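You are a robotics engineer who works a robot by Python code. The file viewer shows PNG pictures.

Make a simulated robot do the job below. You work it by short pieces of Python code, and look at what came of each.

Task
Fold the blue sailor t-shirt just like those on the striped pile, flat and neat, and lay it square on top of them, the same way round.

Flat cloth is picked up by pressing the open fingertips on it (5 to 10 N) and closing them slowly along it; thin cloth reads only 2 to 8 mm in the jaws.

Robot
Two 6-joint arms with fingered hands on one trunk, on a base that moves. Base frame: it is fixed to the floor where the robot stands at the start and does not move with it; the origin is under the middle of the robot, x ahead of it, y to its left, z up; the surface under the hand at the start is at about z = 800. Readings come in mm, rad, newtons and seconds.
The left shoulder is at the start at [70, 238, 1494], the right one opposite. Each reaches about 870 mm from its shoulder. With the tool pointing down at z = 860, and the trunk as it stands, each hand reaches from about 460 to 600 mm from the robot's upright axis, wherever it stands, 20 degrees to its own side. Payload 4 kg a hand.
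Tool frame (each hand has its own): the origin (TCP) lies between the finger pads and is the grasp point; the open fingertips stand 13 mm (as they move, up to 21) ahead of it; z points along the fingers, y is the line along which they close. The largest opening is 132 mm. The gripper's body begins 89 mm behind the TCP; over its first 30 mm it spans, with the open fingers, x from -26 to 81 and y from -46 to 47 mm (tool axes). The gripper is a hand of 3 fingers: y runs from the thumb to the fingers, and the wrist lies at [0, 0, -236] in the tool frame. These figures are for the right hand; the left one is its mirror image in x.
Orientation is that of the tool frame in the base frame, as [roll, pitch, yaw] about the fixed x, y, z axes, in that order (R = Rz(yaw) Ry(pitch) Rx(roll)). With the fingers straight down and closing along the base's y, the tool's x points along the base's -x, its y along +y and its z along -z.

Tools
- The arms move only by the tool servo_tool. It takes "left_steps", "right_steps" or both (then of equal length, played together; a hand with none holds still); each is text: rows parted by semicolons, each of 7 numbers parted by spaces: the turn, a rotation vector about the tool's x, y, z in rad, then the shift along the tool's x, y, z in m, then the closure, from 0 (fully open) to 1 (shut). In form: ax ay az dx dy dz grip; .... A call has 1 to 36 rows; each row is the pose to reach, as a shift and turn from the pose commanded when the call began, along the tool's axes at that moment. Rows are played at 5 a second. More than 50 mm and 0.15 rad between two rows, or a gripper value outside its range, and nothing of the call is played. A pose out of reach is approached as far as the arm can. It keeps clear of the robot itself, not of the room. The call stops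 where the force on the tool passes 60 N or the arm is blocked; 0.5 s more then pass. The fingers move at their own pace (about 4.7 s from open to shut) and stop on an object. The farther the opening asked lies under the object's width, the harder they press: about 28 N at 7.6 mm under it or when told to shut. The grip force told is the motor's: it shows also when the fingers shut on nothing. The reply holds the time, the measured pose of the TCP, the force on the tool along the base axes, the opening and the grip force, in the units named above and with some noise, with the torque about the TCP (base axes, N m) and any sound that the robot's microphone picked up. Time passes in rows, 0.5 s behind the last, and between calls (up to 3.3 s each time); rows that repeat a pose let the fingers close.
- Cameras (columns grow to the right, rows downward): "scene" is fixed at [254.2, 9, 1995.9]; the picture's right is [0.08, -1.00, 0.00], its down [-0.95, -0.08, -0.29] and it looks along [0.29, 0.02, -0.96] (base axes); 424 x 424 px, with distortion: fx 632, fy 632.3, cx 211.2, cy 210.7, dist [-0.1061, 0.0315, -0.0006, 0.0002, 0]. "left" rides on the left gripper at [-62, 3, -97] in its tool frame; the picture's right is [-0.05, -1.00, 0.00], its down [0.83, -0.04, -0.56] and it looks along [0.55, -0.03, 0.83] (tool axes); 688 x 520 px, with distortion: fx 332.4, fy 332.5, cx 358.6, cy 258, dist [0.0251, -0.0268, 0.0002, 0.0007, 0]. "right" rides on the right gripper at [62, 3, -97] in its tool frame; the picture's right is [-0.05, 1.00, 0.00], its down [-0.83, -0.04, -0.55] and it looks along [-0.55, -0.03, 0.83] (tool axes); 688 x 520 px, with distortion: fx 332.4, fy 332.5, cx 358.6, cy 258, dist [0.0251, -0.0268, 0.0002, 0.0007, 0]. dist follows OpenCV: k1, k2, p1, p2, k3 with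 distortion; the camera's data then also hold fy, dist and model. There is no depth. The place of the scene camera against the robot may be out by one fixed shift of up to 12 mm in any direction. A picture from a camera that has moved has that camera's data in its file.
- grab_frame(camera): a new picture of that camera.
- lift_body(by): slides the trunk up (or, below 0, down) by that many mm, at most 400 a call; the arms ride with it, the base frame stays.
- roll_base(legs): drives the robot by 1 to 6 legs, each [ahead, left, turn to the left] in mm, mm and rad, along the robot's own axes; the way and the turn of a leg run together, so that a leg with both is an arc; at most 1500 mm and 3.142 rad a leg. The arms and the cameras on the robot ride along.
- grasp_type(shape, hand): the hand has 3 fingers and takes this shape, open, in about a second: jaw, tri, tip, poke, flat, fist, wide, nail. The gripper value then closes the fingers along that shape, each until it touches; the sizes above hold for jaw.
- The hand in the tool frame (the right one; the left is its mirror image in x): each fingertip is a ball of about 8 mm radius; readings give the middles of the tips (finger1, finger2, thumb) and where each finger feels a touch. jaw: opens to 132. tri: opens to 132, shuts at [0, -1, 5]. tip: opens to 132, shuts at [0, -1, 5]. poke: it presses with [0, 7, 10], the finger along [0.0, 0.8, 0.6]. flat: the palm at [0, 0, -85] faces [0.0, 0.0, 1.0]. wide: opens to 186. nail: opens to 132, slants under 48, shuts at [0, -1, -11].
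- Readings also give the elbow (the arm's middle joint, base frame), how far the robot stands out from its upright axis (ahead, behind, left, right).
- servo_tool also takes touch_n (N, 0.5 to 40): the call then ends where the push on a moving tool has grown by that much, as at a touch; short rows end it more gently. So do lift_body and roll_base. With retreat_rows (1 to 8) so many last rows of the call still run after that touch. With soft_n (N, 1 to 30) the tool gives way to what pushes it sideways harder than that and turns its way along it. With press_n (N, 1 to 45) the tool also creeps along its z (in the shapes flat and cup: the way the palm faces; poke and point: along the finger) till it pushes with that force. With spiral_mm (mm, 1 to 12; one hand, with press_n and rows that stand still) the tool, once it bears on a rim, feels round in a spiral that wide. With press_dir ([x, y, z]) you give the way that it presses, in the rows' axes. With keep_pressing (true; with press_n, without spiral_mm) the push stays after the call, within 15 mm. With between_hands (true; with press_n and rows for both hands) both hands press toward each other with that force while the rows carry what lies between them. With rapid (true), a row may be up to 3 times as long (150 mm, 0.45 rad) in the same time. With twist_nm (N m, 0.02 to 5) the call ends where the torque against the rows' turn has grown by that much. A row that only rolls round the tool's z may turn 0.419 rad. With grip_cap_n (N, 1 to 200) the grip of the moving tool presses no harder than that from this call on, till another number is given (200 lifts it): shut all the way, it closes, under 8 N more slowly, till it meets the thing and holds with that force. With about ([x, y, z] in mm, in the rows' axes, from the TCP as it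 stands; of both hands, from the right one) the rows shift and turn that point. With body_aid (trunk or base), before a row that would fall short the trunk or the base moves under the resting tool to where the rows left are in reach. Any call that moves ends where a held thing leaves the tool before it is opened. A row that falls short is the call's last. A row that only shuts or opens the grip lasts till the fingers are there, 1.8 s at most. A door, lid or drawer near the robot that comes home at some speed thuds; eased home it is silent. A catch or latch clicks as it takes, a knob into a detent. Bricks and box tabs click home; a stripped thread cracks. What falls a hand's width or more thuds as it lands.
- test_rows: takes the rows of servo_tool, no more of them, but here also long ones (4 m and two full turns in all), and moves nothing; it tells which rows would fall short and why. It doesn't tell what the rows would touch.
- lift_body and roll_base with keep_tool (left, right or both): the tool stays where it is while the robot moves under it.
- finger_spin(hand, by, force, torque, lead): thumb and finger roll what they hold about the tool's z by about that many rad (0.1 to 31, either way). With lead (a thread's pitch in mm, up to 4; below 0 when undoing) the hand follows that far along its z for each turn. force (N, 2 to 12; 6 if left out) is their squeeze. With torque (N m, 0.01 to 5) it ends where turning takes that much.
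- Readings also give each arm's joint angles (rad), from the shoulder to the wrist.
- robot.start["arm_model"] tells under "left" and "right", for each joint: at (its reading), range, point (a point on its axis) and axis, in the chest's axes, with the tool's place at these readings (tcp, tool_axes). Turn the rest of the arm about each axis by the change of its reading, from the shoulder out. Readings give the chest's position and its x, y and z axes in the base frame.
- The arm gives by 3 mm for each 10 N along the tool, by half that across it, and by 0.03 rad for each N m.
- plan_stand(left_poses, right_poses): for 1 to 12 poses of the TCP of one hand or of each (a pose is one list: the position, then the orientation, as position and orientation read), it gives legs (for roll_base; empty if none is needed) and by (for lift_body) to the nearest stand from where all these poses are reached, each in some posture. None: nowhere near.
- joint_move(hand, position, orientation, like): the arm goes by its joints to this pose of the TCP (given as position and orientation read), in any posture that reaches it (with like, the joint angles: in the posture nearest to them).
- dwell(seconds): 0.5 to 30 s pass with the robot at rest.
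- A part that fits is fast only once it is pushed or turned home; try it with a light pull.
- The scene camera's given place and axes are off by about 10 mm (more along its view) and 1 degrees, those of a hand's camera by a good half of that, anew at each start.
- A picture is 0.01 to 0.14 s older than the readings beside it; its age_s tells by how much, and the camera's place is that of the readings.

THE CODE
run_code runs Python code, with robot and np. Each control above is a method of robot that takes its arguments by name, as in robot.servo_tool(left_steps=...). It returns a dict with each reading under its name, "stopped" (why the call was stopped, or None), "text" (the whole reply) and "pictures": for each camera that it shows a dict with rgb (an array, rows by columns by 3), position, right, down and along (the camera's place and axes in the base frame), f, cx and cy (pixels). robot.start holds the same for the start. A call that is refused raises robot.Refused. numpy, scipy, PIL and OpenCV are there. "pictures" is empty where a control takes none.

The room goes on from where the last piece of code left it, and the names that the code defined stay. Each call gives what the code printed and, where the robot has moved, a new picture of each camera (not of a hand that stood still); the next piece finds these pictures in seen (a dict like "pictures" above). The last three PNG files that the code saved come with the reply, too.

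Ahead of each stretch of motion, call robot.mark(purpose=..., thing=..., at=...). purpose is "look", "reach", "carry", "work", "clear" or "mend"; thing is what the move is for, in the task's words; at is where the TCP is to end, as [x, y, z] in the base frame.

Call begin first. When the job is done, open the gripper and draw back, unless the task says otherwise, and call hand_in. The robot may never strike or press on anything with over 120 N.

Request:
begin()

```text
The code runs in /workdir/runs/start0.
time_s: 0.0
left_position: [492.5, 270.1, 998.3]
left_orientation: [-3.142, 0.0, 3.142]
left_force: [0.0, 0.0, 0.0]
left_torque: [0.0, 0.0, 0.0]
left_finger_gap: 132.0
left_grasp_force: 0.2
left_shape: jaw
left_fingertips: [[-12.0, 74.2, 4.4], [12.0, 73.7, 5.4], [0.1, -74.9, 4.7]]
left_joint angles: [0.241, 0.091, 0.0, 1.566, 0.091, -1.805, 1.571]
left_elbow: [175.0, 267.0, 1192.0]
right_position: [593.3, -182.7, 1125.4]
right_orientation: [-3.14, 0.0, -3.142]
right_force: [0.0, 0.0, 0.0]
right_torque: [0.0, 0.0, 0.0]
right_finger_gap: 132.0
right_grasp_force: 0.1
right_shape: jaw
right_fingertips: [[11.9, 74.6, 4.8], [-12.1, 73.8, 5.3], [0.6, -75.2, 4.2]]
right_joint angles: [0.665, -0.129, 0.0, 1.323, -0.112, -1.988, -1.536]
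right_elbow: [290.0, -197.0, 1263.0]
trunk travel left (down, up): [-940.0, 0.0]
robot x, y, heading: [2.2, -0.2, 0.002]
stands out: [630.0, 240.0, 350.0, 300.0]
chest position: [4.4, 0.5, 1494.1]
chest axes: [[1.0, 0.0, -0.0029], [0.0, 1.0, -0.0003], [0.0029, 0.0003, 1.0]]
at 0 s; pictures: scene, right, left
```

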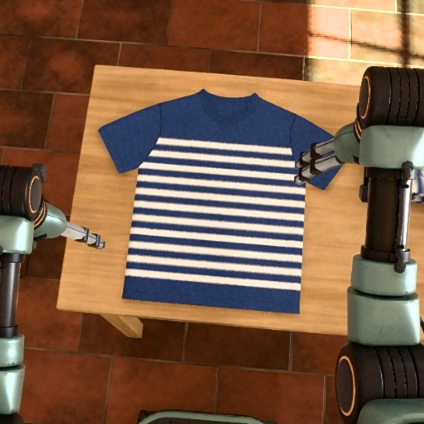

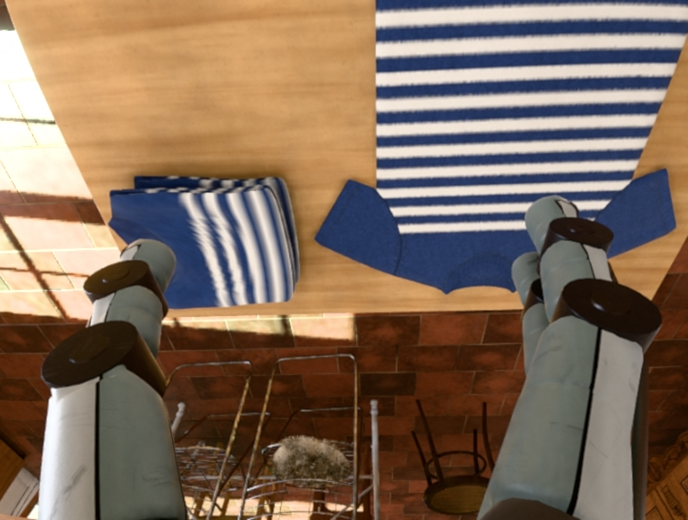

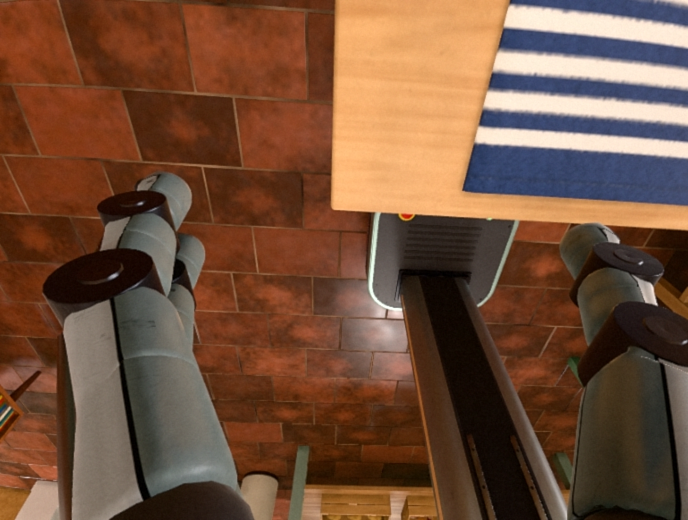

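```python
import cv2, json
from PIL import Image
print(robot.start.keys())
P=robot.start['pictures']
for k,v in P.items():
    print(k,{a:(b if a!='rgb' else b.shape) for a,b in v.items()})
print(robot.start['arm_model'])
def save(a,name,s=1):
    im=Image.fromarray(a)
    if s!=1: im=im.resize((int(im.width*s),int(im.height*s)),Image.LANCZOS)
    im.save(name)
save(P['scene']['rgb'],'scene0.png',2.5)
save(P['right']['rgb'][130:360,70:380],'pile0.png',4)
import os; print(os.listdir('.'))
```

```text
dict_keys(['stopped', 'text', 'time_s', 'left_position', 'left_orientation', 'left_force', 'left_torque', 'left_finger_gap', 'left_grasp_force', 'left_shape', 'left_fingertips', 'left_joint angles', 'left_elbow', 'right_position', 'right_orientation', 'right_force', 'right_torque', 'right_finger_gap', 'right_grasp_force', 'right_shape', 'right_fingertips', 'right_joint angles', 'right_elbow', 'trunk travel left (down, up)', 'robot x, y, heading', 'stands out', 'chest position', 'chest axes', 'pictures', 'arm_model'])
scene {'position': array([ 254.2,    9. , 1995.9]), 'right': array([ 0.0796, -0.9968,  0.    ]), 'down': array([-0.9525, -0.076 , -0.2947]), 'along': array([ 0.2938,  0.0235, -0.9556]), 'f': 632.0, 'cx': 211.2, 'cy': 210.7, 'fy': 632.3, 'dist': array([-0.1061,  0.0315, -0.0006,  0.0002,  0.    ]), 'model': 'radial', 'age_s': 0.101, 'rgb': (424, 424, 3)}
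right {'position': array([ 530.7, -179.8, 1223.3]), 'right': array([ 5.290e-02,  9.986e-01, -9.000e-04]), 'down': array([ 0.8307, -0.0435,  0.5549]), 'along': array([ 0.5542, -0.0301, -0.8319]), 'f': 332.4, 'cx': 358.6, 'cy': 258.0, 'fy': 332.5, 'dist': array([ 0.0251, -0.0268,  0.0002,  0.0007,  0.    ]), 'model': 'radial', 'age_s': 0.042, 'rgb': (520, 688, 3)}
left {'position': array([ 555. ,  274.2, 1094.7]), 'right': array([ 5.170e-02, -9.987e-01, -4.000e-04]), 'down': array([-0.8303, -0.0432,  0.5557]), 'along': array([-0.555 , -0.0284, -0.8314]), 'f': 332.4, 'cx': 358.6, 'cy': 258.0, 'fy': 332.5, 'dist': array([ 0.0251, -0.0268,  0.0002,  0.0007,  0.    ]), 'model': 'radial', 'age_s': 0.029, 'rgb': (520, 688, 3)}
{'left': {'at': [0.24173, 0.09128, 0.0, 1.56521, 0.09128, -1.80467, 1.57027], 'range': [[-1.15192, 2.96706], [-0.40143, 2.56563], [0.0, 0.0], [0.03491, 2.51327], [-2.86234, 2.86234], [-2.00713, 2.00713], [-3.00197, 3.00197]], 'point': [[65.7, 167.4, 0.7], [65.7, 237.2, 0.7], [88.9, 246.0, -92.2], [172.0, 266.5, -301.8], [277.2, 269.3, -306.8], [485.6, 269.4, -256.0], [485.9, 269.4, -311.0]], 'axis': [[0.0, -1.0, -0.0003], [0.9702, -0.0001, 0.2421], [0.0, 0.0, 0.0], [0.0221, -0.9958, -0.0888], [-0.9716, -0.0004, -0.2368], [0.0005, -1.0, -0.0002], [-0.0051, -0.0002, 1.0]], 'slides': [False, False, False, False, False, False, False], 'tcp': [486.8, 269.4, -492.3], 'tool_axes': [[-1.0, 0.0, -0.0051], [0.0, 1.0, 0.0002], [0.0051, 0.0002, -1.0]]}, 'right': {'at': [0.66427, -0.12881, 0.0, 1.32348, -0.11222, -1.98706, -1.53641], 'range': [[-1.15192, 2.96706], [-0.40143, 2.56563], [0.0, 0.0], [0.03491, 2.51327], [-2.86234, 2.86234], [-2.00713, 2.00713], [-3.00197, 3.00197]], 'point': [[65.7, -168.3, 0.6], [65.7, -238.1, 0.6], [124.7, -225.8, -74.4], [285.9, -196.9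, -230.6], [390.0, -190.0, -216.5], [585.7, -183.3, -128.7], [585.9, -183.4, -183.7]], 'axis': [[0.0, -1.0, -0.0003], [-0.7856, 0.0002, -0.6188], [0.0, 0.0, 0.0], [0.0794, -0.9917, -0.1011], [0.9119, 0.0313, 0.4093], [0.0338, -0.9994, 0.0011], [0.0053, -0.0009, -1.0]], 'slides': [False, False, False, False, False, False, False], 'tcp': [586.9, -183.5, -365.0], 'tool_axes': [[-1.0, 0.0006, -0.0053], [0.0006, 1.0, -0.0009], [0.0053, -0.0009, -1.0]]}}
['now.json', '.link', 'pile0.png', '.new', '.mark', '.shown', 'scene0.png', 'printed.txt', 'pics']
at 0 s; pictures: scene0.png, pile0.png
```

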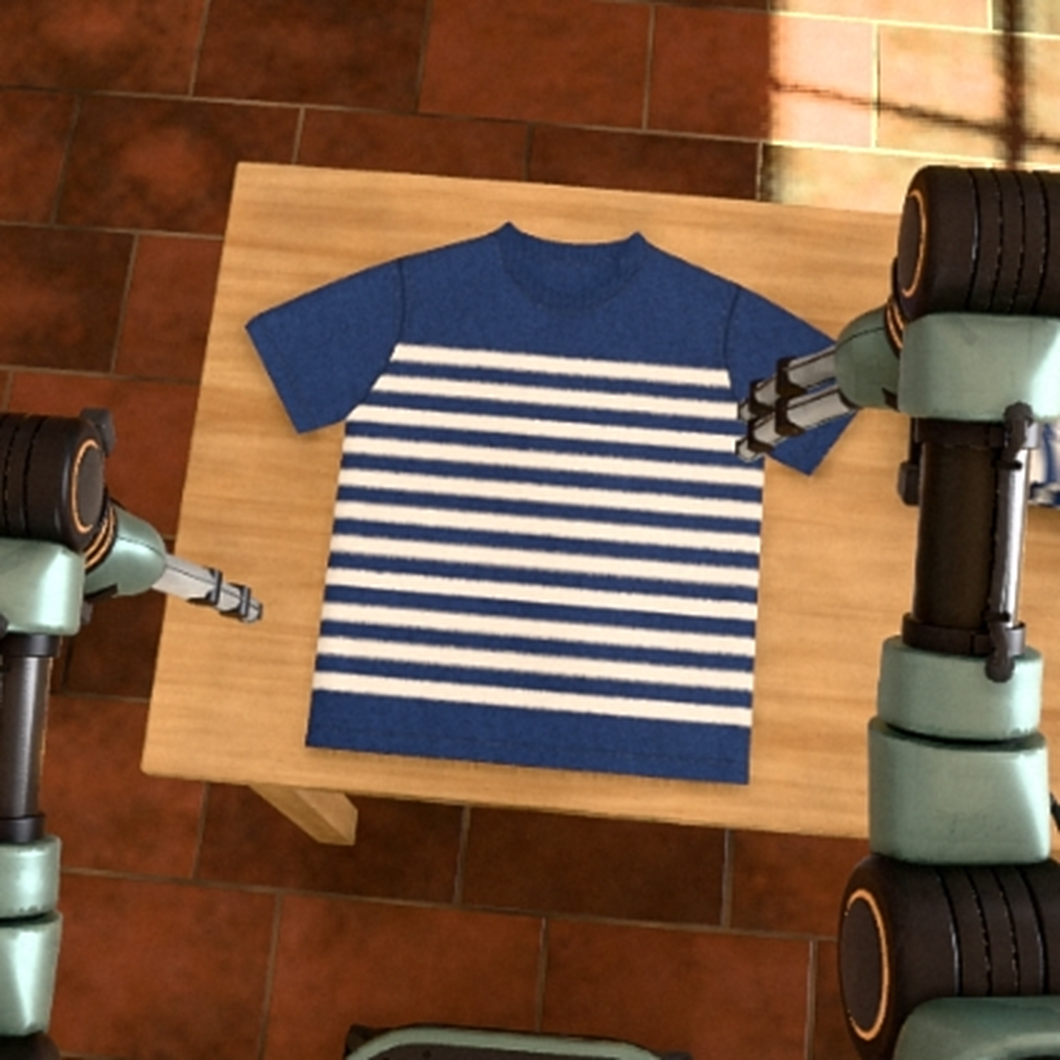

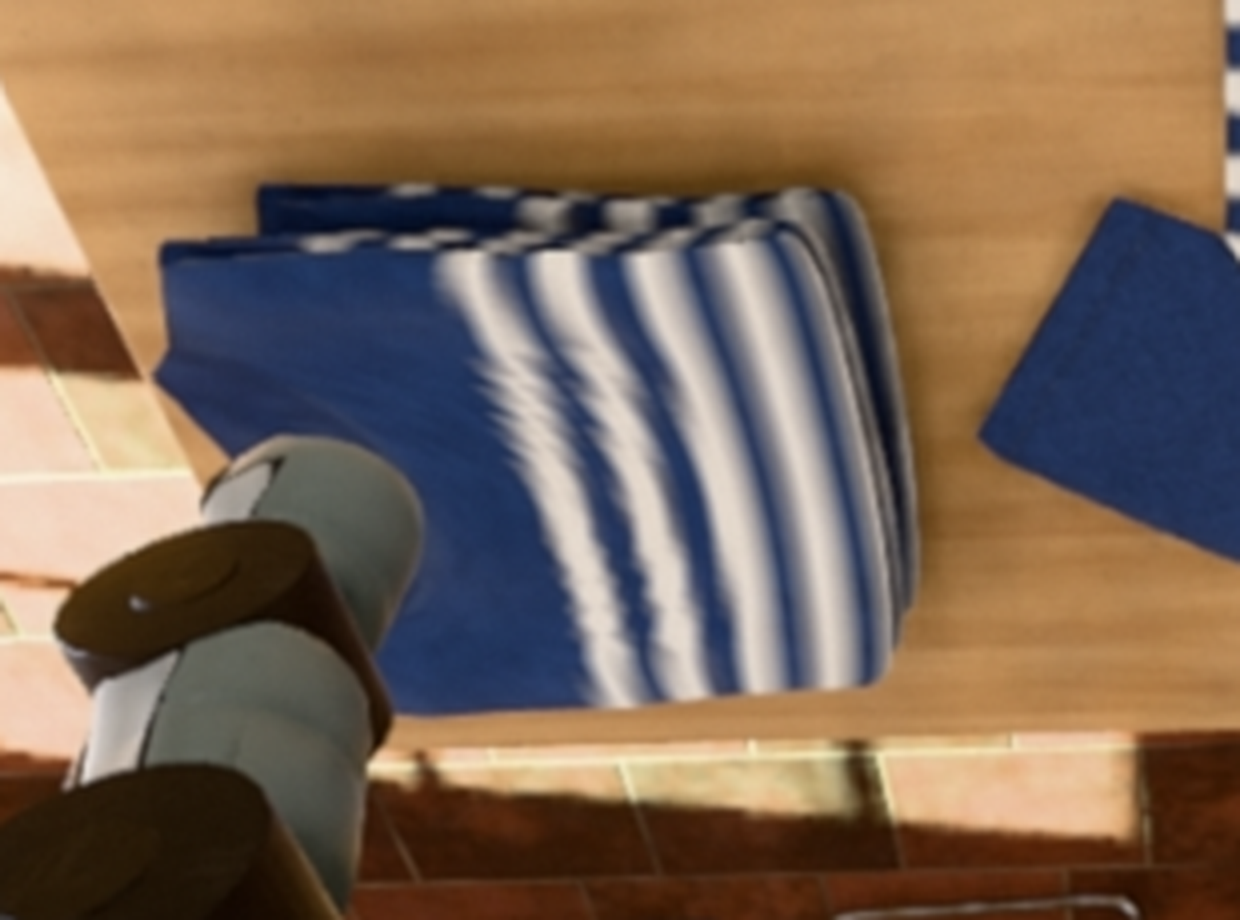

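```python
def proj(c,X):
    X=np.asarray(X,float); d=X-np.asarray(c['position'])
    z=d@np.asarray(c['along']); x=d@np.asarray(c['right'])/z; y=d@np.asarray(c['down'])/z
    k1,k2,p1,p2,k3=c['dist']; r2=x*x+y*y; m=1+k1*r2+k2*r2**2+k3*r2**3
    xd=x*m+2*p1*x*y+p2*(r2+2*x*x); yd=y*m+p1*(r2+2*y*y)+2*p2*x*y
    u=c['f']*xd+c['cx']; v=c['fy']*yd+c['cy']
    bad=(z<=0)|(r2>2.2)
    u=np.where(bad,-1000,u); v=np.where(bad,-1000,v)
    return np.stack([u,v],-1)
def ray(c,u,v):
    K=np.array([[c['f'],0,c['cx']],[0,c['fy'],c['cy']],[0,0,1]])
    p=cv2.undistortPointsIter(np.array([[[u,v]]],float),K,np.asarray(c['dist']),None,None,(3,100,1e-9))[0,0]
    return p[0]*np.asarray(c['right'])+p[1]*np.asarray(c['down'])+np.asarray(c['along'])
def bp(c,u,v,z=800):
    d=ray(c,u,v); o=np.asarray(c['position']); return o+d*(z-o[2])/d[2]
def ortho(c,z=800,xr=(330,950),yr=(-680,350),s=1.2,grid=50,name=None):
    # picture: up = +x, left = +y
    xs=xr[1]-np.arange(int((xr[1]-xr[0])*s))/s; ys=yr[1]-np.arange(int((yr[1]-yr[0])*s))/s
    Y,X=np.meshgrid(ys,xs); uv=proj(c,np.stack([X,Y,np.full_like(X,z)],-1)).astype(np.float32)
    im=cv2.remap(c['rgb'],uv[...,0],uv[...,1],cv2.INTER_CUBIC)
    if grid:
        ov=im.copy()
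        for x in range(int(np.ceil(xr[0]/grid)*grid),int(xr[1]),grid):
            r=int(round((xr[1]-x)*s)); cv2.line(ov,(0,r),(im.shape[1],r),(0,255,0),1)
        for y in range(int(np.ceil(yr[0]/grid)*grid),int(yr[1]),grid):
            q=int(round((yr[1]-y)*s)); cv2.line(ov,(q,0),(q,im.shape[0]),(0,255,0),1)
        im=cv2.addWeighted(ov,0.3,im,0.7,0)
        for x in range(int(np.ceil(xr[0]/grid)*grid),int(xr[1]),grid):
            r=int(round((xr[1]-x)*s)); cv2.putText(im,str(x),(2,r-2),0,0.4,(255,255,0),1)
        for y in range(int(np.ceil(yr[0]/grid)*grid),int(yr[1]),grid):
            q=int(round((yr[1]-y)*s)); cv2.putText(im,str(y),(q+2,12),0,0.4,(255,255,0),1)
    if name: Image.fromarray(im).save(name)
    return im
ortho(P['scene'],name='o_s.png');ortho(P['right'],name='o_r.png');ortho(P['left'],name='o_l.png');
```

```text
at 0 s; pictures: o_s.png, o_r.png, o_l.png
```

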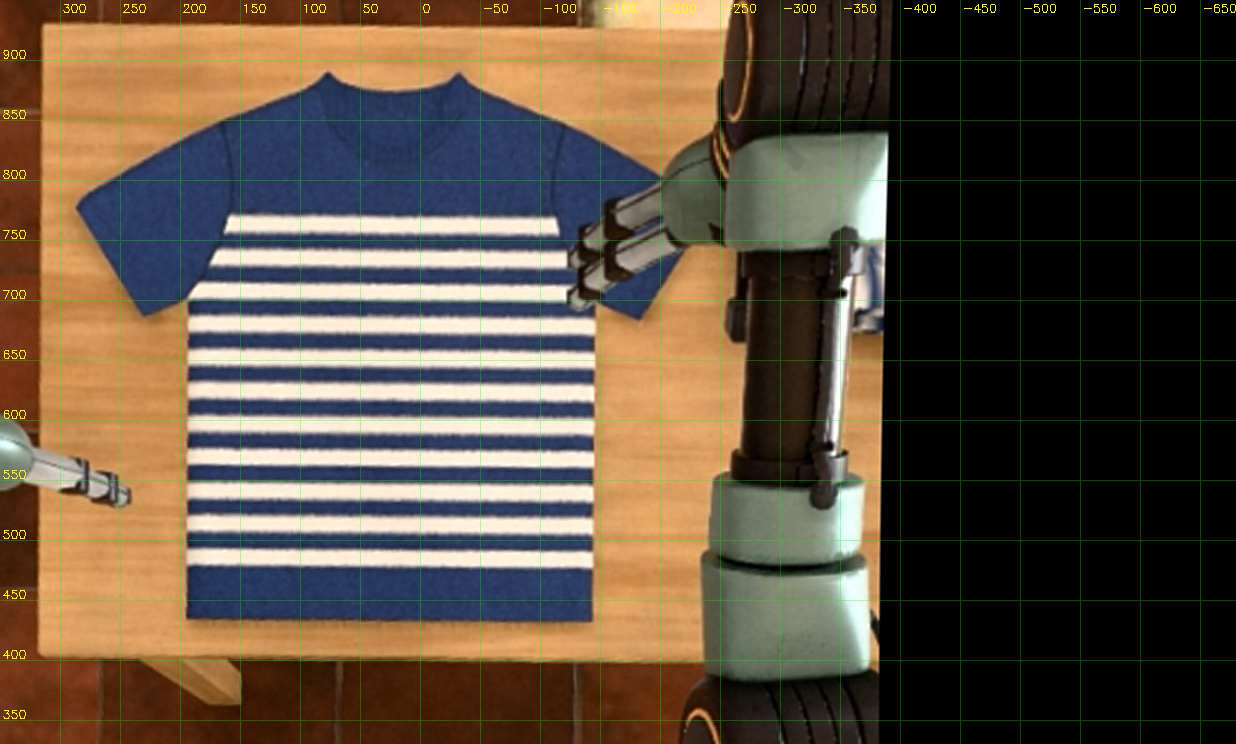

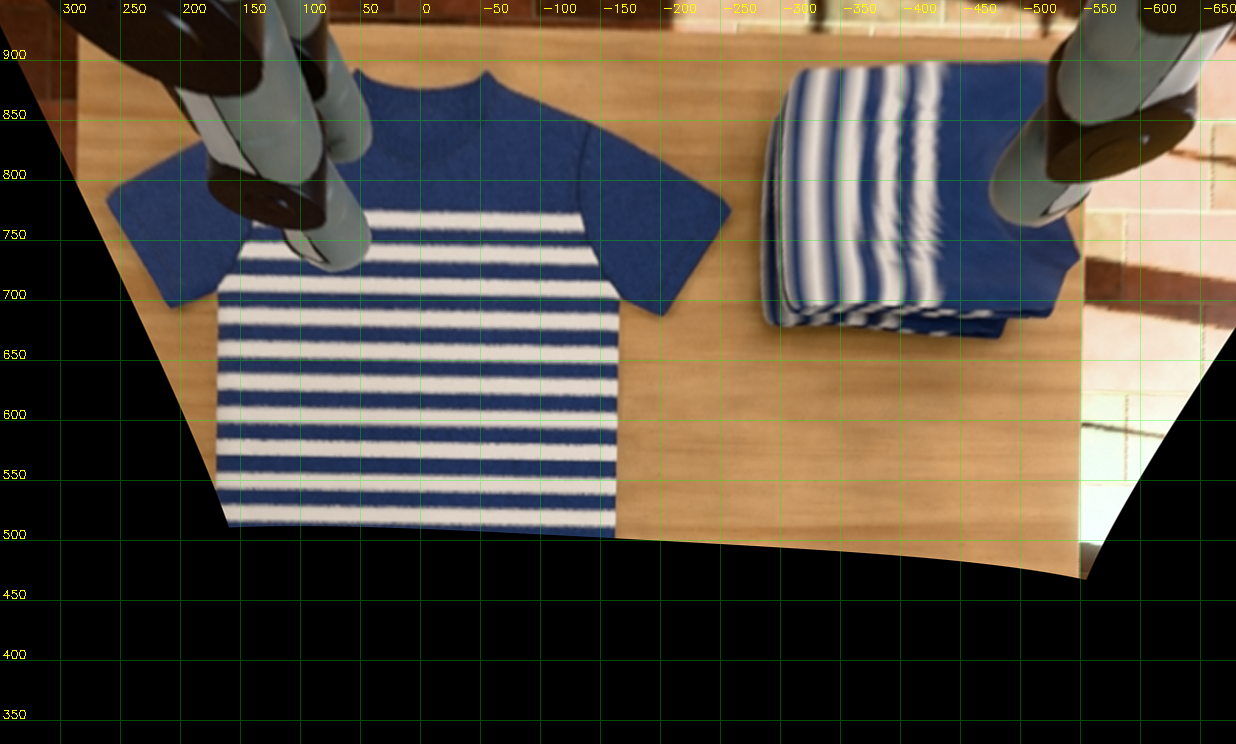

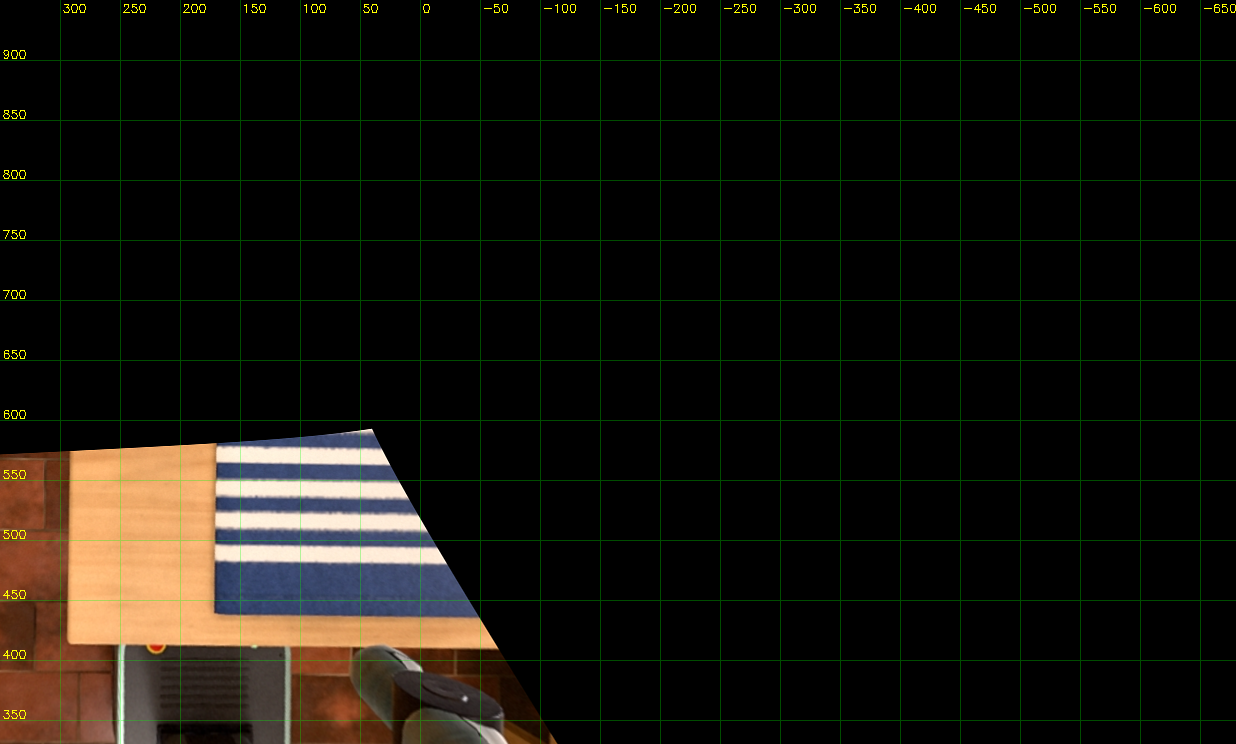

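```python
def avg(cam,n=8):
    acc=None
    for i in range(n):
        r=robot.grab_frame(camera=cam); c=r['pictures'][cam]
        acc=c['rgb'].astype(float) if acc is None else acc+c['rgb']
    c=dict(c); c['rgb']=np.clip(acc/n+.5,0,255).astype(np.uint8); c['flt']=acc/n; return c
R0=avg('right',12); S0=avg('scene',12); L0=avg('left',4)
def boost(a,g=0.55,lo=0,hi=200):
    return (np.clip((a.astype(float)-lo)/(hi-lo),0,1)**g*255).astype(np.uint8)
save(boost(R0['flt'][160:320,95:315],1,10,130),'a.png',6)
save(boost(R0['flt'][160:320,305:688],1,10,130),'b.png',3.5)
save(boost(S0['flt'][70:200,90:340],1,10,130),'c.png',5)
```

```text
at 0 s; pictures: a.png, b.png, c.png
```

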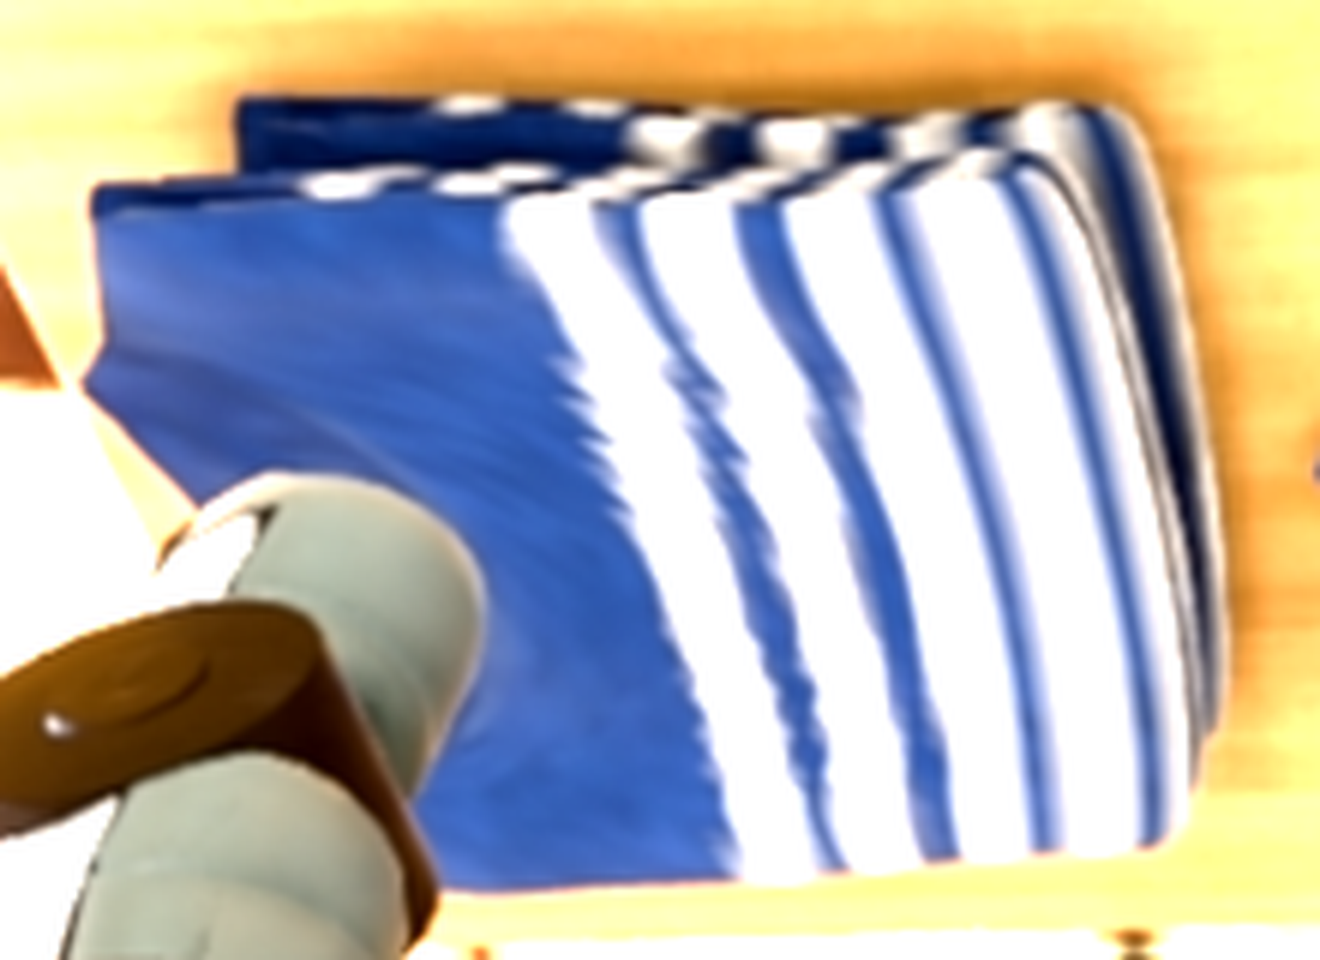

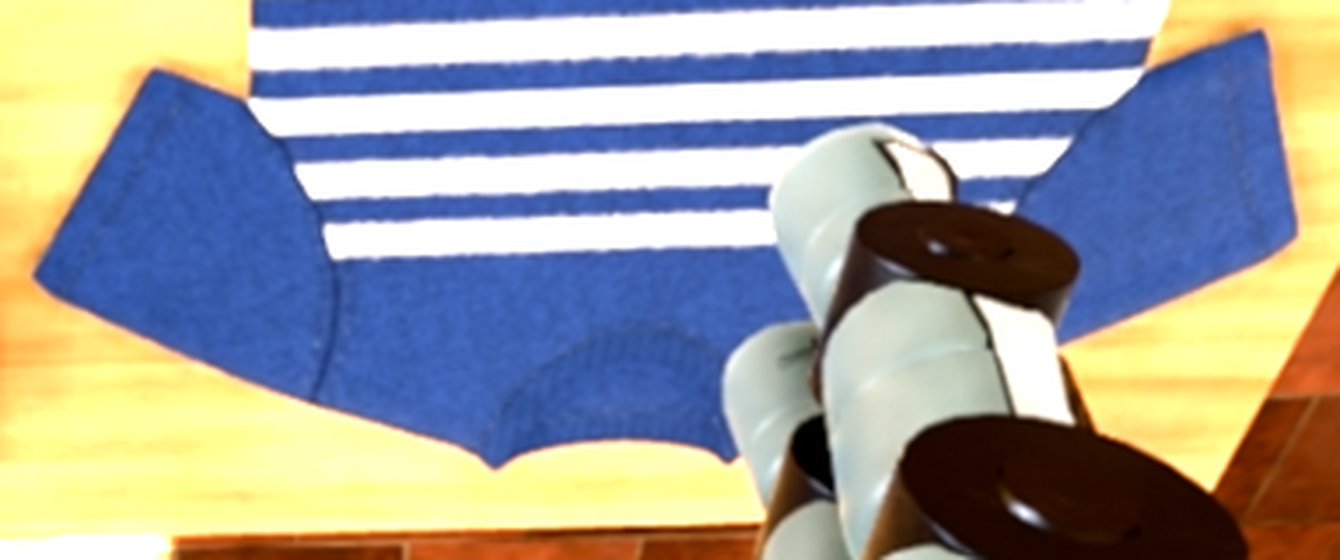

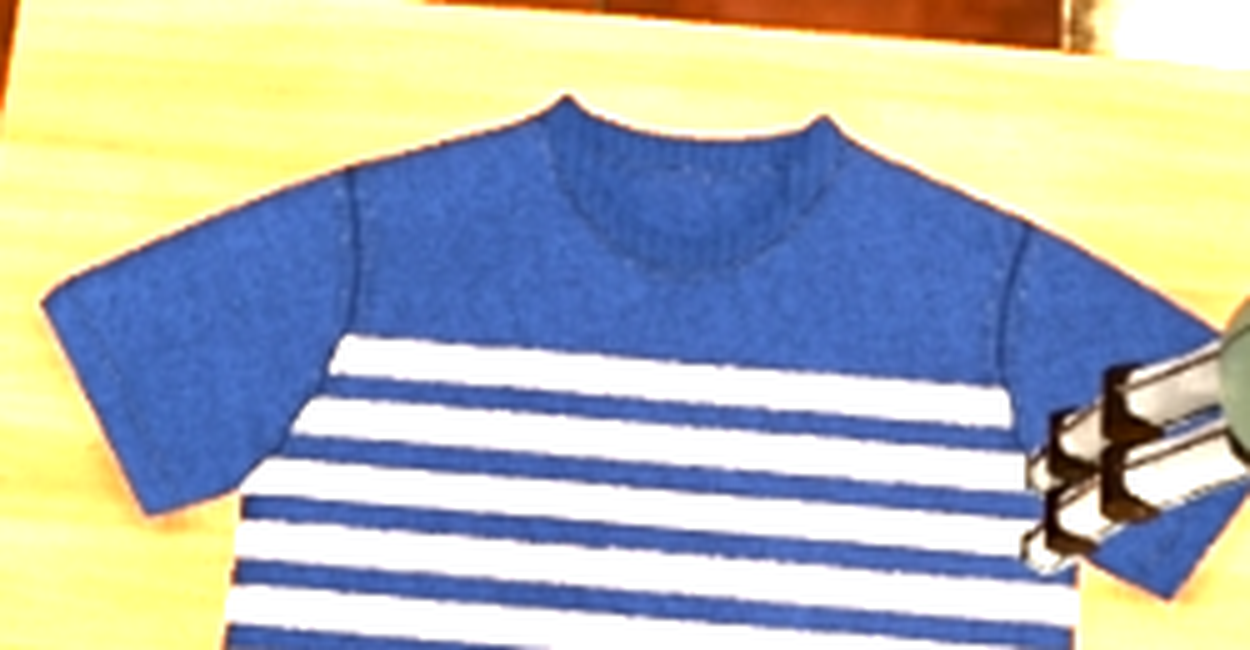

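```python
from scipy.spatial.transform import Rotation as Rot
from scipy.optimize import least_squares
AM=robot.start['arm_model']
def rodr(a,t):
    K=np.array([[0,-a[2],a[1]],[a[2],0,-a[0]],[-a[1],a[0],0]]); return np.eye(3)+np.sin(t)*K+(1-np.cos(t))*K@K
JI=[0,1,3,4,5,6]
MD={}
for h in AM:
    m=AM[h]; ax=np.array(m['axis'],float)[JI]; ax/=np.linalg.norm(ax,axis=1)[:,None]
    MD[h]=dict(ax=ax,pt=np.array(m['point'],float)[JI],at=np.array(m['at'])[JI],rg=np.array(m['range'])[JI],tcp=np.array(m['tcp']),R=np.array(m['tool_axes']).T)
def fk(h,q,full=False):
    m=MD[h]; R=np.eye(3); t=np.zeros(3); pts=[]; axs=[]
    for i in range(6):
        pts.append(R@m['pt'][i]+t); axs.append(R@m['ax'][i])
        Ri=rodr(m['ax'][i],q[i]-m['at'][i]); ti=m['pt'][i]-Ri@m['pt'][i]
        t=R@ti+t; R=R@Ri
    p=R@m['tcp']+t; Rt=R@m['R']
    return (p,Rt,np.array(pts),np.array(axs)) if full else (p,Rt)
def ik(h,p,R,q0=None,it=60):
    m=MD[h]; q=np.array(m['at'] if q0 is None else q0,float)
    for k in range(it):
        pp,RR,pts,axs=fk(h,q,True)
        e=np.r_[p-pp,300*Rot.from_matrix(R@RR.T).as_rotvec()]
        if np.linalg.norm(e)<0.3: break
        J=np.r_[np.cross(axs,pp-pts).T,300*axs.T]
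        dq=np.linalg.solve(J.T@J+50*np.eye(6),J.T@e); n=np.abs(dq).max()
        if n>0.4: dq*=0.4/n
        q=np.clip(q+dq,m['rg'][:,0],m['rg'][:,1])
    marg=np.minimum(q-m['rg'][:,0],m['rg'][:,1]-q)
    return q,np.linalg.norm(e),marg
def Rz(a): return rodr(np.array([0,0,1.]),a)
def Rx(a): return rodr(np.array([1.,0,0]),a)
def Ry(a): return rodr(np.array([0,1.,0]),a)
RD=np.diag([-1.,1,-1])
def ikw(h,p,R,st,q0=None):
    # st = (x,y,heading,chest z)
    B=Rz(st[2]); return ik(h,B.T@(np.array(p,float)-np.array([st[0]+2,st[1],st[3]])),B.T@R,q0)
for cz in (1494,1400,1330,1260,1200):
    print('chest z',cz,'   y:',list(range(-50,650,50)))
    for x in range(750,100,-50):
        s=''
        for y in range(-50,650,50):
            q,e,mg=ikw('left',[x,y,812],RD,(0,0,0,cz))
            s+=' #' if e<1 and mg[:5].min()>0.03 else ' .'
        print('%4d'%x,s)
```

```text
chest z 1494    y: [-50, 0, 50, 100, 150, 200, 250, 300, 350, 400, 450, 500, 550, 600]
 750  . . . . . . . . . . . . . .
 700  . . . . . . . . . . . . . .
 650  . . . . . . . . . . . . . .
 600  . . . . . . . . . . . . . .
 550  . . . . . . . . . . . . . .
 500  . . . # # # # # # . . . . .
 450  . . # # # # # # # # # . . .
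 400  . . # # # # # # # # # # # .
 350  . . . # # # # # # # # # # .
 300  . . . # # # # # # # # # # #
 250  . . . . # # # # # # # # # #
 200  . . . . # # # # # # # # # #
 150  . . . . # # # # # # # # # #
chest z 1400    y: [-50, 0, 50, 100, 150, 200, 250, 300, 350, 400, 450, 500, 550, 600]
 750  . . . . . . . . . . . . . .
 700  . . . . . . . . . . . . . .
 650  . . . . . . . . . . . . . .
 600  . . . . . # # . . . . . . .
 550  . . # # # # # # # # # . . .
 500  . . # # # # # # # # # # # .
 450  . . . # # # # # # # # # # #
 400  . . . . # # # # # # # # # #
 350  . . . . # # # # # # # # # #
 300  . . . . # # # # # # # # # #
 250  . . . . . # # # # # # # # #
 200  . . . . . # # # # # # # # #
 150  . . . . . # # # # # # # # #
chest z 1330    y: [-50, 0, 50, 100, 150, 200, 250, 300, 350, 400, 450, 500, 550, 600]
 750  . . . . . . . . . . . . . .
 700  . . . . . . . . . . . . . .
 650  . . . . . . . . . . . . . .
 600  . . # # # # # # # # # . . .
 550  . . # # # # # # # # # # . .
 500  . . . # # # # # # # # # # #
 450  . . . . # # # # # # # # # #
 400  . . . . # # # # # # # # # #
 350  . . . . . # # # # # # # # #
 300  . . . . . # # # # # # # # #
 250  . . . . . # # # # # # . . .
 200  . . . . . # # # # # . . . .
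 150  . . . . . # # # # . . . . .
chest z 1260    y: [-50, 0, 50, 100, 150, 200, 250, 300, 350, 400, 450, 500, 550, 600]
 750  . . . . . . . . . . . . . .
 700  . . . . . . . . . . . . . .
 650  . . . # # # # # # . . . . .
 600  . . # # # # # # # # # # . .
 550  . . . # # # # # # # # # # #
 500  . . . . # # # # # # # # # #
 450  . . . . # # . # # # # # # #
 400  . . . . . . . # # # # # # #
 350  . . . . . . . # # # # # # #
 300  . . . . . # . # # # . . . .
 250  . . . . . # # # # . . . . .
 200  . . . . . . . . . . . . . .
 150  . . . . . . . . . . . . . .
chest z 1200    y: [-50, 0, 50, 100, 150, 200, 250, 300, 350, 400, 450, 500, 550, 600]
 750  . . . . . . . . . . . . . .
 700  . . . . . . . . . . . . . .
 650  . . # # # # # # # # # . . .
 600  . . . # # # # # # # # # # .
 550  . . . # . . . . # # # # # #
 500  . . . . . . . . . # # # # #
 450  . . . . . . . . . # # # # #
 400  . . . . . . . . . # # # # #
 350  . . . . . . . . # # . . . .
 300  . . . . . . . . # . . . . .
 250  . . . . . . . . . . . . . .
 200  . . . . . . . . . . . . . .
 150  . . . . . . . . . . . . . .
at 0 s; pictures: none, as the robot has not moved
```

```python
save(boost(S0['flt'][290:360,50:170],0.7,0,255),'a.png',9)
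save(boost(L0['flt'][190:520,320:688],0.6,0,255),'b.png',3)
save(boost(S0['flt'][380:424,110:330],0.7,0,255),'c.png',5)
for uv in [(142,337),(129,338),(142.5,319)]:
    print(uv,bp(S0,*uv,0).round())
for uv in [(94.8,65.5),(56.5,308)]:
    print(uv,bp(S0,*uv,800).round())
for uv in [(370,270),(372,215),(520,225),(490,300),(400,310),(402,275),(470,276)]:
    print(uv,bp(L0,*uv,270).round())
```

```text
(142, 337) [438. 241.   0.]
(129, 338) [432. 281.   0.]
(142.5, 319) [495. 246.   0.]
(94.8, 65.5) [928. 314. 800.]
(56.5, 308) [405. 317. 800.]
(370, 270) [-38. 209. 270.]
(372, 215) [148. 217. 270.]
(520, 225) [ 138. -197.  270.]
(490, 300) [-137. -188.  270.]
(400, 310) [-196.   98.  270.]
(402, 275) [-52. 109. 270.]
(470, 276) [ -44. -101.  270.]
at 0 s; pictures: a.png, b.png, c.png
```

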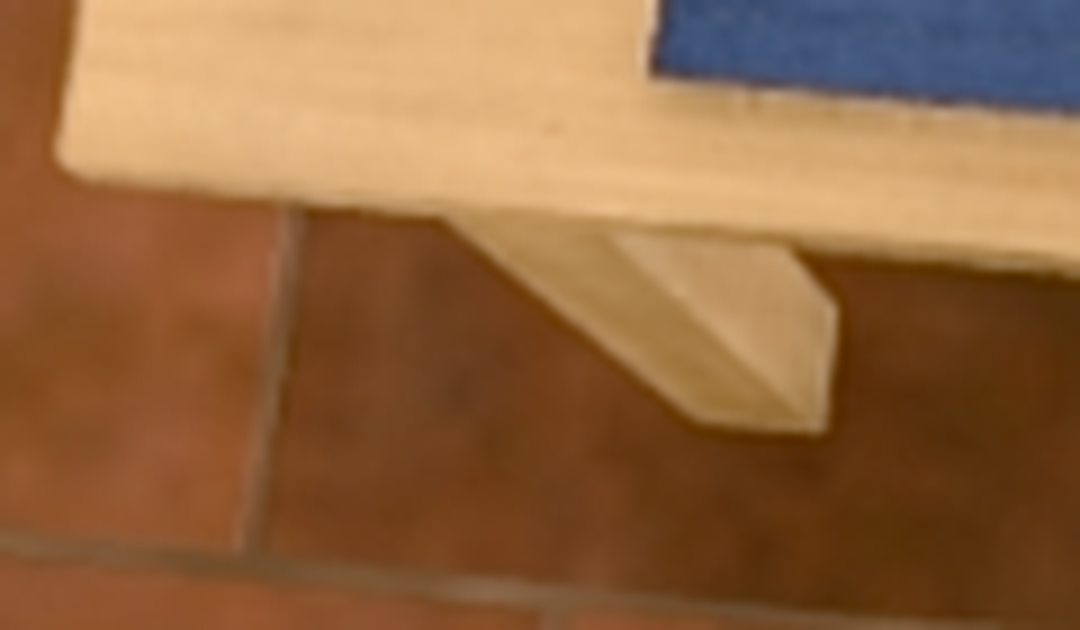

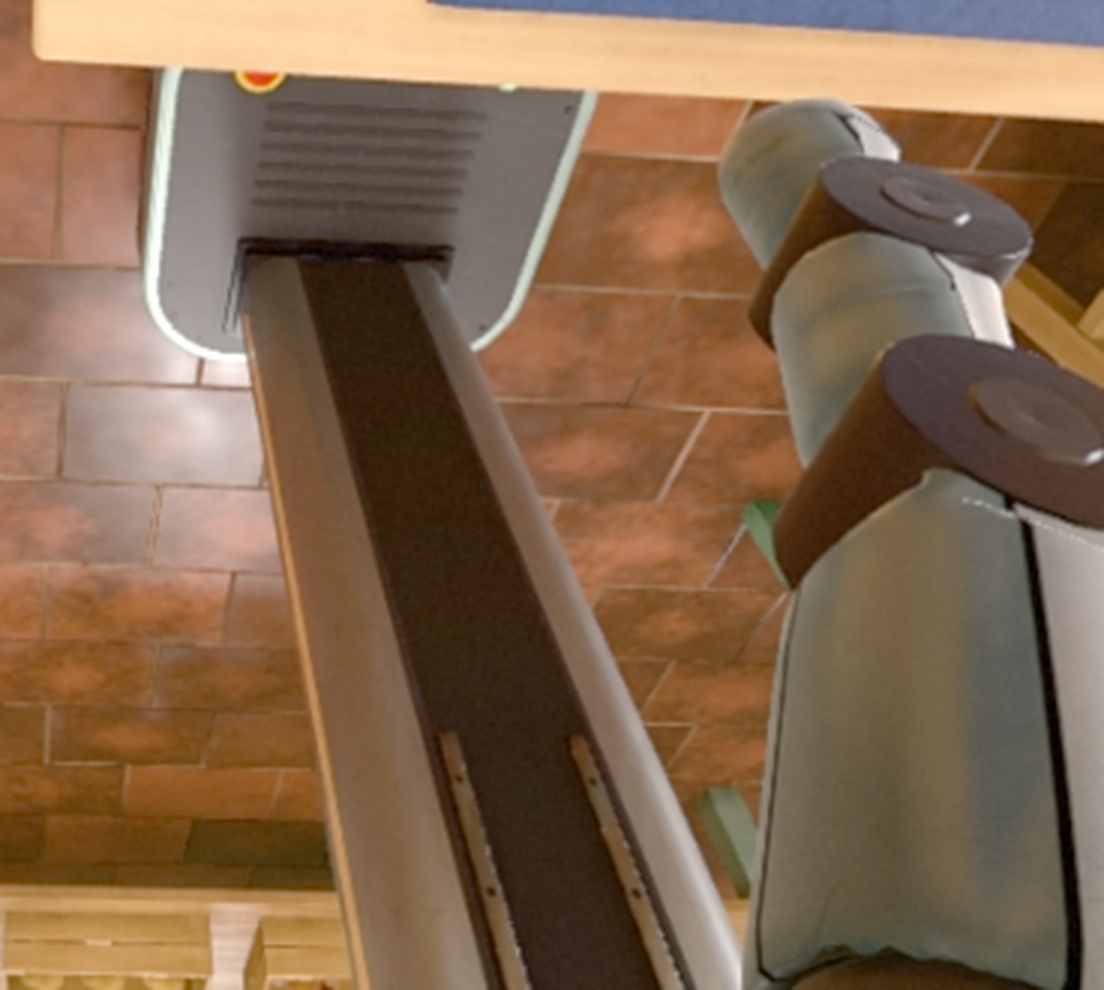

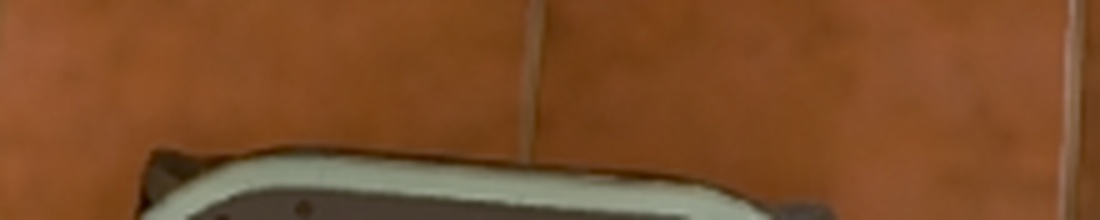

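```python
np.set_printoptions(suppress=True,precision=3,linewidth=160)
for h in ('left','right'):
    p,R,pts,axs=fk(h,np.zeros(6),True); print(h,p,'\n',R,'\n',pts,'\n',axs)
print(os.cpu_count())
```

```text
left [  68.164  237.52  -871.708] 
 [[-0.     1.     0.003]
 [ 1.     0.     0.   ]
 [ 0.     0.003 -1.   ]] 
 [[  65.7    167.4      0.7  ]
 [  65.695  237.2      0.701]
 [  96.492  237.284 -319.793]
 [  66.889  237.339 -420.904]
 [  67.518  237.422 -635.405]
 [  67.692  237.431 -690.406]] 
 [[ 0.    -1.    -0.   ]
 [ 1.    -0.     0.003]
 [ 0.    -1.    -0.   ]
 [-0.003 -0.     1.   ]
 [ 0.    -1.    -0.   ]
 [-0.003 -0.     1.   ]]
right [  68.098 -238.049 -871.753] 
 [[ 0.     1.     0.003]
 [ 1.    -0.     0.   ]
 [ 0.     0.003 -1.   ]] 
 [[  65.7   -168.3      0.6  ]
 [  65.713 -238.1      0.596]
 [  96.559 -238.048 -319.853]
 [  66.86  -238.029 -420.854]
 [  67.461 -238.008 -635.451]
 [  67.523 -238.044 -690.451]] 
 [[ 0.    -1.    -0.   ]
 [-1.     0.    -0.003]
 [-0.    -1.    -0.   ]
 [ 0.003  0.    -1.   ]
 [ 0.    -1.    -0.   ]
 [ 0.003  0.    -1.   ]]
2
at 0 s; pictures: none, as the robot has not moved
```

```python
E_=np.array([30.,-320.5]);F_=np.array([-30.,-315.5]); LW=236.3
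def arm_fast(h,W,Z,bx,by,th,cz):
    """W wrist (world), Z tool z (world); stands as arrays. gives q0,q1,q3,|q5|,elbow(world), margin"""
    sg=1 if h=='left' else -1
    c,s=np.cos(th),np.sin(th); dx=W[0]-bx; dy=W[1]-by
    f=c*dx+s*dy-68; l=sg*(-s*dx+c*dy)-237.6; z=W[2]-cz-0.7+0*f
    d2=f*f+l*l+z*z; a=np.hypot(*E_); b=np.hypot(*F_)
    cg=(d2-a*a-b*b)/(2*a*b); off=np.arctan2(30,320.5)+np.arctan2(30,315.5)
    q3=np.arccos(np.clip(cg,-1,1))+off
    fx=F_[0]*np.cos(q3)-F_[1]*np.sin(q3); fz=F_[0]*np.sin(q3)+F_[1]*np.cos(q3)
    vx=E_[0]+fx; vz=E_[1]+fz
    sa=l/(-vz); q1=np.arcsin(np.clip(sa,-1,1)); vz2=vz*np.cos(q1)
    q0=np.arctan2(f,-z)-np.arctan2(vx,-vz2)
    def tow(x,zz):
        y=-zz*np.sin(q1); zz=zz*np.cos(q1); x2=x*np.cos(q0)-zz*np.sin(q0); z2=x*np.sin(q0)+zz*np.cos(q0)
        y=sg*y; return np.stack([c*x2-s*y,s*x2+c*y,z2],-1)
    fa=tow(np.sin(q3),-np.cos(q3)); q5=np.arccos(np.clip(fa@Z,-1,1))
    sh=np.stack([bx+c*68-s*sg*237.6,by+s*68+c*sg*237.6,cz+0*bx],-1)
    el=sh+tow(E_[0]+0*q3,E_[1]+0*q3)
    mg=np.minimum.reduce([q0+1.152,q1+0.401,1.35-q1,2.513-q3,q3-0.45,2.007-q5,(1-np.abs(sa))*3])
    mg=np.where(cg>1,-0.3-(cg-1),mg)
    return dict(q0=q0,q1=q1,q3=q3,q5=q5,el=el,mg=mg,sh=sh)
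LEGS=[(467,232),(462,-492),(868,230),(864,-494)]
def base_clear(bx,by,th):
    c,s=np.cos(th),np.sin(th); m=np.full(np.shape(bx),1e9)
    for lx,ly in LEGS:
        for ox in(-23,23):
            for oy in(-23,23):
                dx=lx+ox-bx; dy=ly+oy-by; f=np.abs(c*dx+s*dy)-242; l=np.abs(-s*dx+c*dy)-230
                m=np.minimum(m,np.hypot(np.maximum(f,0),np.maximum(l,0))+np.minimum(np.maximum(f,l),0))
    for f in(-200,-45):
        for l in(-110,0,110):
            x=bx+c*f-s*l; y=by+s*f+c*l
            a=np.abs(x-667)-260; b=np.abs(y+130)-422
            m=np.minimum(m,np.hypot(np.maximum(a,0),np.maximum(b,0))+np.minimum(np.maximum(a,b),0))
    return m
G=np.meshgrid(np.arange(0,800,15.),np.arange(-1000,800,15.),np.radians(np.arange(-100,101,5.)),indexing='ij')
BX,BY,TH=[g.ravel() for g in G]; ok=base_clear(BX,BY,TH)>25; BX,BY,TH=BX[ok],BY[ok],TH[ok]; print(len(BX))
def tz(phi): return np.array([0,np.sin(phi),-np.cos(phi)])  # fingers lean toward +y for phi>0
def search(poses,mask=None,n=3,czs=(1250,1300,1350,1400,1450,1490)):
    out=[]
    for cz in czs:
        m=np.full(len(BX),9.)
        for h,p,Z in poses:
            m=np.minimum(m,arm_fast(h,np.array(p,float)-LW*Z,Z,BX,BY,TH,cz)['mg'])
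        if mask is not None: m=np.where(mask,m,-9)
        i=np.argmax(m); out.append((round(m[i],3),BX[i],BY[i],round(np.degrees(TH[i])),cz))
    return [tuple(map(float,o)) for o in sorted(out,reverse=True)[:n]]
front=(BY>-560)&(BY<300)
for side,sg in(('leftfold',1),('rightfold',-1)):
  for far,near in(('left','right'),('right','left')):
    ps=[(far,[755,2+sg*235,812],tz(0)),(near,[462,2+sg*160,812],tz(0))]
    print(side,'far',far,'any',search(ps,n=2),'front',search(ps,front,n=2))
```

```text
120473
leftfold far left any [(0.246, 465.0, 740.0, -75.0, 1400.0), (0.242, 480.0, 665.0, -75.0, 1490.0)] front [(-0.222, 165.0, 290.0, -25.0, 1450.0), (-0.275, 165.0, 275.0, -15.0, 1400.0)]
leftfold far right any [(0.081, 675.0, 560.0, 95.0, 1490.0), (-0.002, 585.0, 605.0, 100.0, 1450.0)] front [(-0.021, 330.0, -205.0, 45.0, 1250.0), (-0.053, 330.0, -160.0, 40.0, 1300.0)]
rightfold far left any [(-0.109, 375.0, -40.0, -20.0, 1490.0), (-0.19, 375.0, -40.0, -15.0, 1450.0)] front [(-0.109, 375.0, -40.0, -20.0, 1490.0), (-0.19, 375.0, -40.0, -15.0, 1450.0)]
rightfold far right any [(0.236, 450.0, -805.0, 75.0, 1250.0), (0.225, 510.0, -805.0, 80.0, 1300.0)] front [(-0.147, 195.0, -310.0, 30.0, 1490.0), (-0.166, 135.0, -430.0, 50.0, 1450.0)]
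at 0 s; pictures: none, as the robot has not moved
```

```python
CZS=(1250,1300,1350,1400,1450,1490)
def marg(h,p,Z,cz): return arm_fast(h,np.array(p,float)-LW*Z,Z,BX,BY,TH,cz)['mg']
def best_tilt(h,p,phis,cz): return np.max([marg(h,p,tz(np.radians(a)),cz) for a in phis],0)
for side,sg in(('leftfold',1),('rightfold',-1)):
  for far,near in(('left','right'),('right','left')):
    for tf,tn in((0,15),(15,0),(10,10),(0,30),(30,0),(20,20)):
        res=[]
        for cz in CZS:
            m=np.minimum(best_tilt(far,[755,2+sg*235,812],{-tf,0,tf},cz),best_tilt(near,[462,2+sg*160,812],{-tn,0,tn},cz))
            m=np.where(front,m,-9); i=m.argmax(); res.append((round(float(m[i]),2),int(BX[i]),int(BY[i]),round(np.degrees(TH[i])),cz))
        print(side,'far',far,tf,tn,max(res))
```

```text
leftfold far left 0 15 (-0.02, 165, 290, -5, 1300)
leftfold far left 15 0 (-0.17, 165, 290, -20, 1450)
leftfold far left 10 10 (-0.02, 165, 290, 0, 1300)
leftfold far left 0 30 (0.12, 165, 290, -15, 1350)
leftfold far left 30 0 (-0.16, 165, 290, 5, 1300)
leftfold far left 20 20 (0.13, 165, 290, -5, 1350)
leftfold far right 0 15 (0.08, 330, -115, 45, 1400)
leftfold far right 15 0 (0.07, 330, -175, 45, 1400)
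leftfold far right 10 10 (0.11, 315, -205, 50, 1350)
leftfold far right 0 30 (0.17, 315, -130, 50, 1400)
leftfold far right 30 0 (0.12, 330, -190, 45, 1400)
leftfold far right 20 20 (0.19, 300, -190, 50, 1400)
rightfold far left 0 15 (0.0, 330, -25, -30, 1490)
rightfold far left 15 0 (-0.08, 375, -40, -15, 1490)
rightfold far left 10 10 (-0.01, 345, -40, -20, 1490)
rightfold far left 0 30 (0.11, 330, -25, -35, 1490)
rightfold far left 30 0 (-0.06, 375, -40, -10, 1490)
rightfold far left 20 20 (0.1, 315, -25, -25, 1490)
rightfold far right 0 15 (0.01, 270, -220, 5, 1490)
rightfold far right 15 0 (0.07, 135, -550, 35, 1250)
rightfold far right 10 10 (0.02, 105, -535, 40, 1250)
rightfold far right 0 30 (0.17, 270, -250, 15, 1490)
rightfold far right 30 0 (0.12, 135, -550, 35, 1300)
rightfold far right 20 20 (0.12, 135, -325, 10, 1300)
at 0 s; pictures: none, as the robot has not moved
```

```python
YC=2;HW=96
for side,sg,far,near in(('leftfold',1,'left','right'),('rightfold',-1,'right','left')):
  for gs in (235,215):
   for tf in (45,30,15,0,-15,-30,-45,-60):
    res=[]
    for cz in (1200,)+CZS:
        m=np.minimum(marg(far,[755,YC+sg*gs,812],tz(0),cz),marg(near,[462,YC+sg*160,812],tz(0),cz))
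        m=np.minimum(m,marg(far,[755,YC+sg*(2*HW-gs+8),825],tz(sg*np.radians(tf)),cz))
        m=np.minimum(m,marg(near,[462,YC+sg*(2*HW-160+8),825],tz(sg*np.radians(min(tf+30,45))),cz))
        i=m.argmax(); res.append((round(float(m[i]),2),int(BX[i]),int(BY[i]),round(np.degrees(TH[i])),cz))
    print(side,gs,tf,max(res))
```

```text
leftfold 235 45 (-0.3, 360, -70, -25, 1450)
leftfold 235 30 (-0.3, 375, -55, -5, 1490)
leftfold 235 15 (-0.28, 555, 545, -85, 1200)
leftfold 235 0 (0.04, 540, 545, -80, 1350)
leftfold 235 -15 (0.12, 570, 575, -85, 1400)
leftfold 235 -30 (0.18, 570, 545, -85, 1490)
leftfold 235 -45 (0.19, 630, 575, -95, 1490)
leftfold 235 -60 (0.19, 555, 725, -85, 1300)
leftfold 215 45 (-0.3, 360, -70, -25, 1450)
leftfold 215 30 (-0.3, 375, -55, -5, 1490)
leftfold 215 15 (-0.12, 540, 545, -80, 1250)
leftfold 215 0 (0.04, 540, 575, -80, 1300)
leftfold 215 -15 (0.15, 540, 545, -80, 1450)
leftfold 215 -30 (0.19, 570, 560, -85, 1490)
leftfold 215 -45 (0.19, 600, 695, -90, 1350)
leftfold 215 -60 (0.21, 600, 755, -90, 1300)
rightfold 235 45 (-0.3, 255, -10, 55, 1450)
rightfold 235 30 (-0.3, 240, -85, 55, 1490)
rightfold 235 15 (-0.3, 225, -10, 35, 1450)
rightfold 235 0 (-0.3, 225, -70, 40, 1490)
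rightfold 235 -15 (-0.24, 375, -220, 20, 1490)
rightfold 235 -30 (-0.22, 405, -205, 5, 1490)
rightfold 235 -45 (-0.22, 375, -220, 15, 1490)
rightfold 235 -60 (0.09, 600, -775, 95, 1250)
rightfold 215 45 (-0.3, 255, -10, 55, 1450)
rightfold 215 30 (-0.3, 255, -40, 40, 1490)
rightfold 215 15 (-0.3, 225, -10, 35, 1450)
rightfold 215 0 (-0.29, 360, -220, 30, 1490)
rightfold 215 -15 (-0.22, 375, -220, 15, 1490)
rightfold 215 -30 (-0.2, 420, -205, 0, 1490)
rightfold 215 -45 (-0.2, 420, -205, 0, 1490)
rightfold 215 -60 (0.2, 600, -790, 90, 1250)
at 0 s; pictures: none, as the robot has not moved
```

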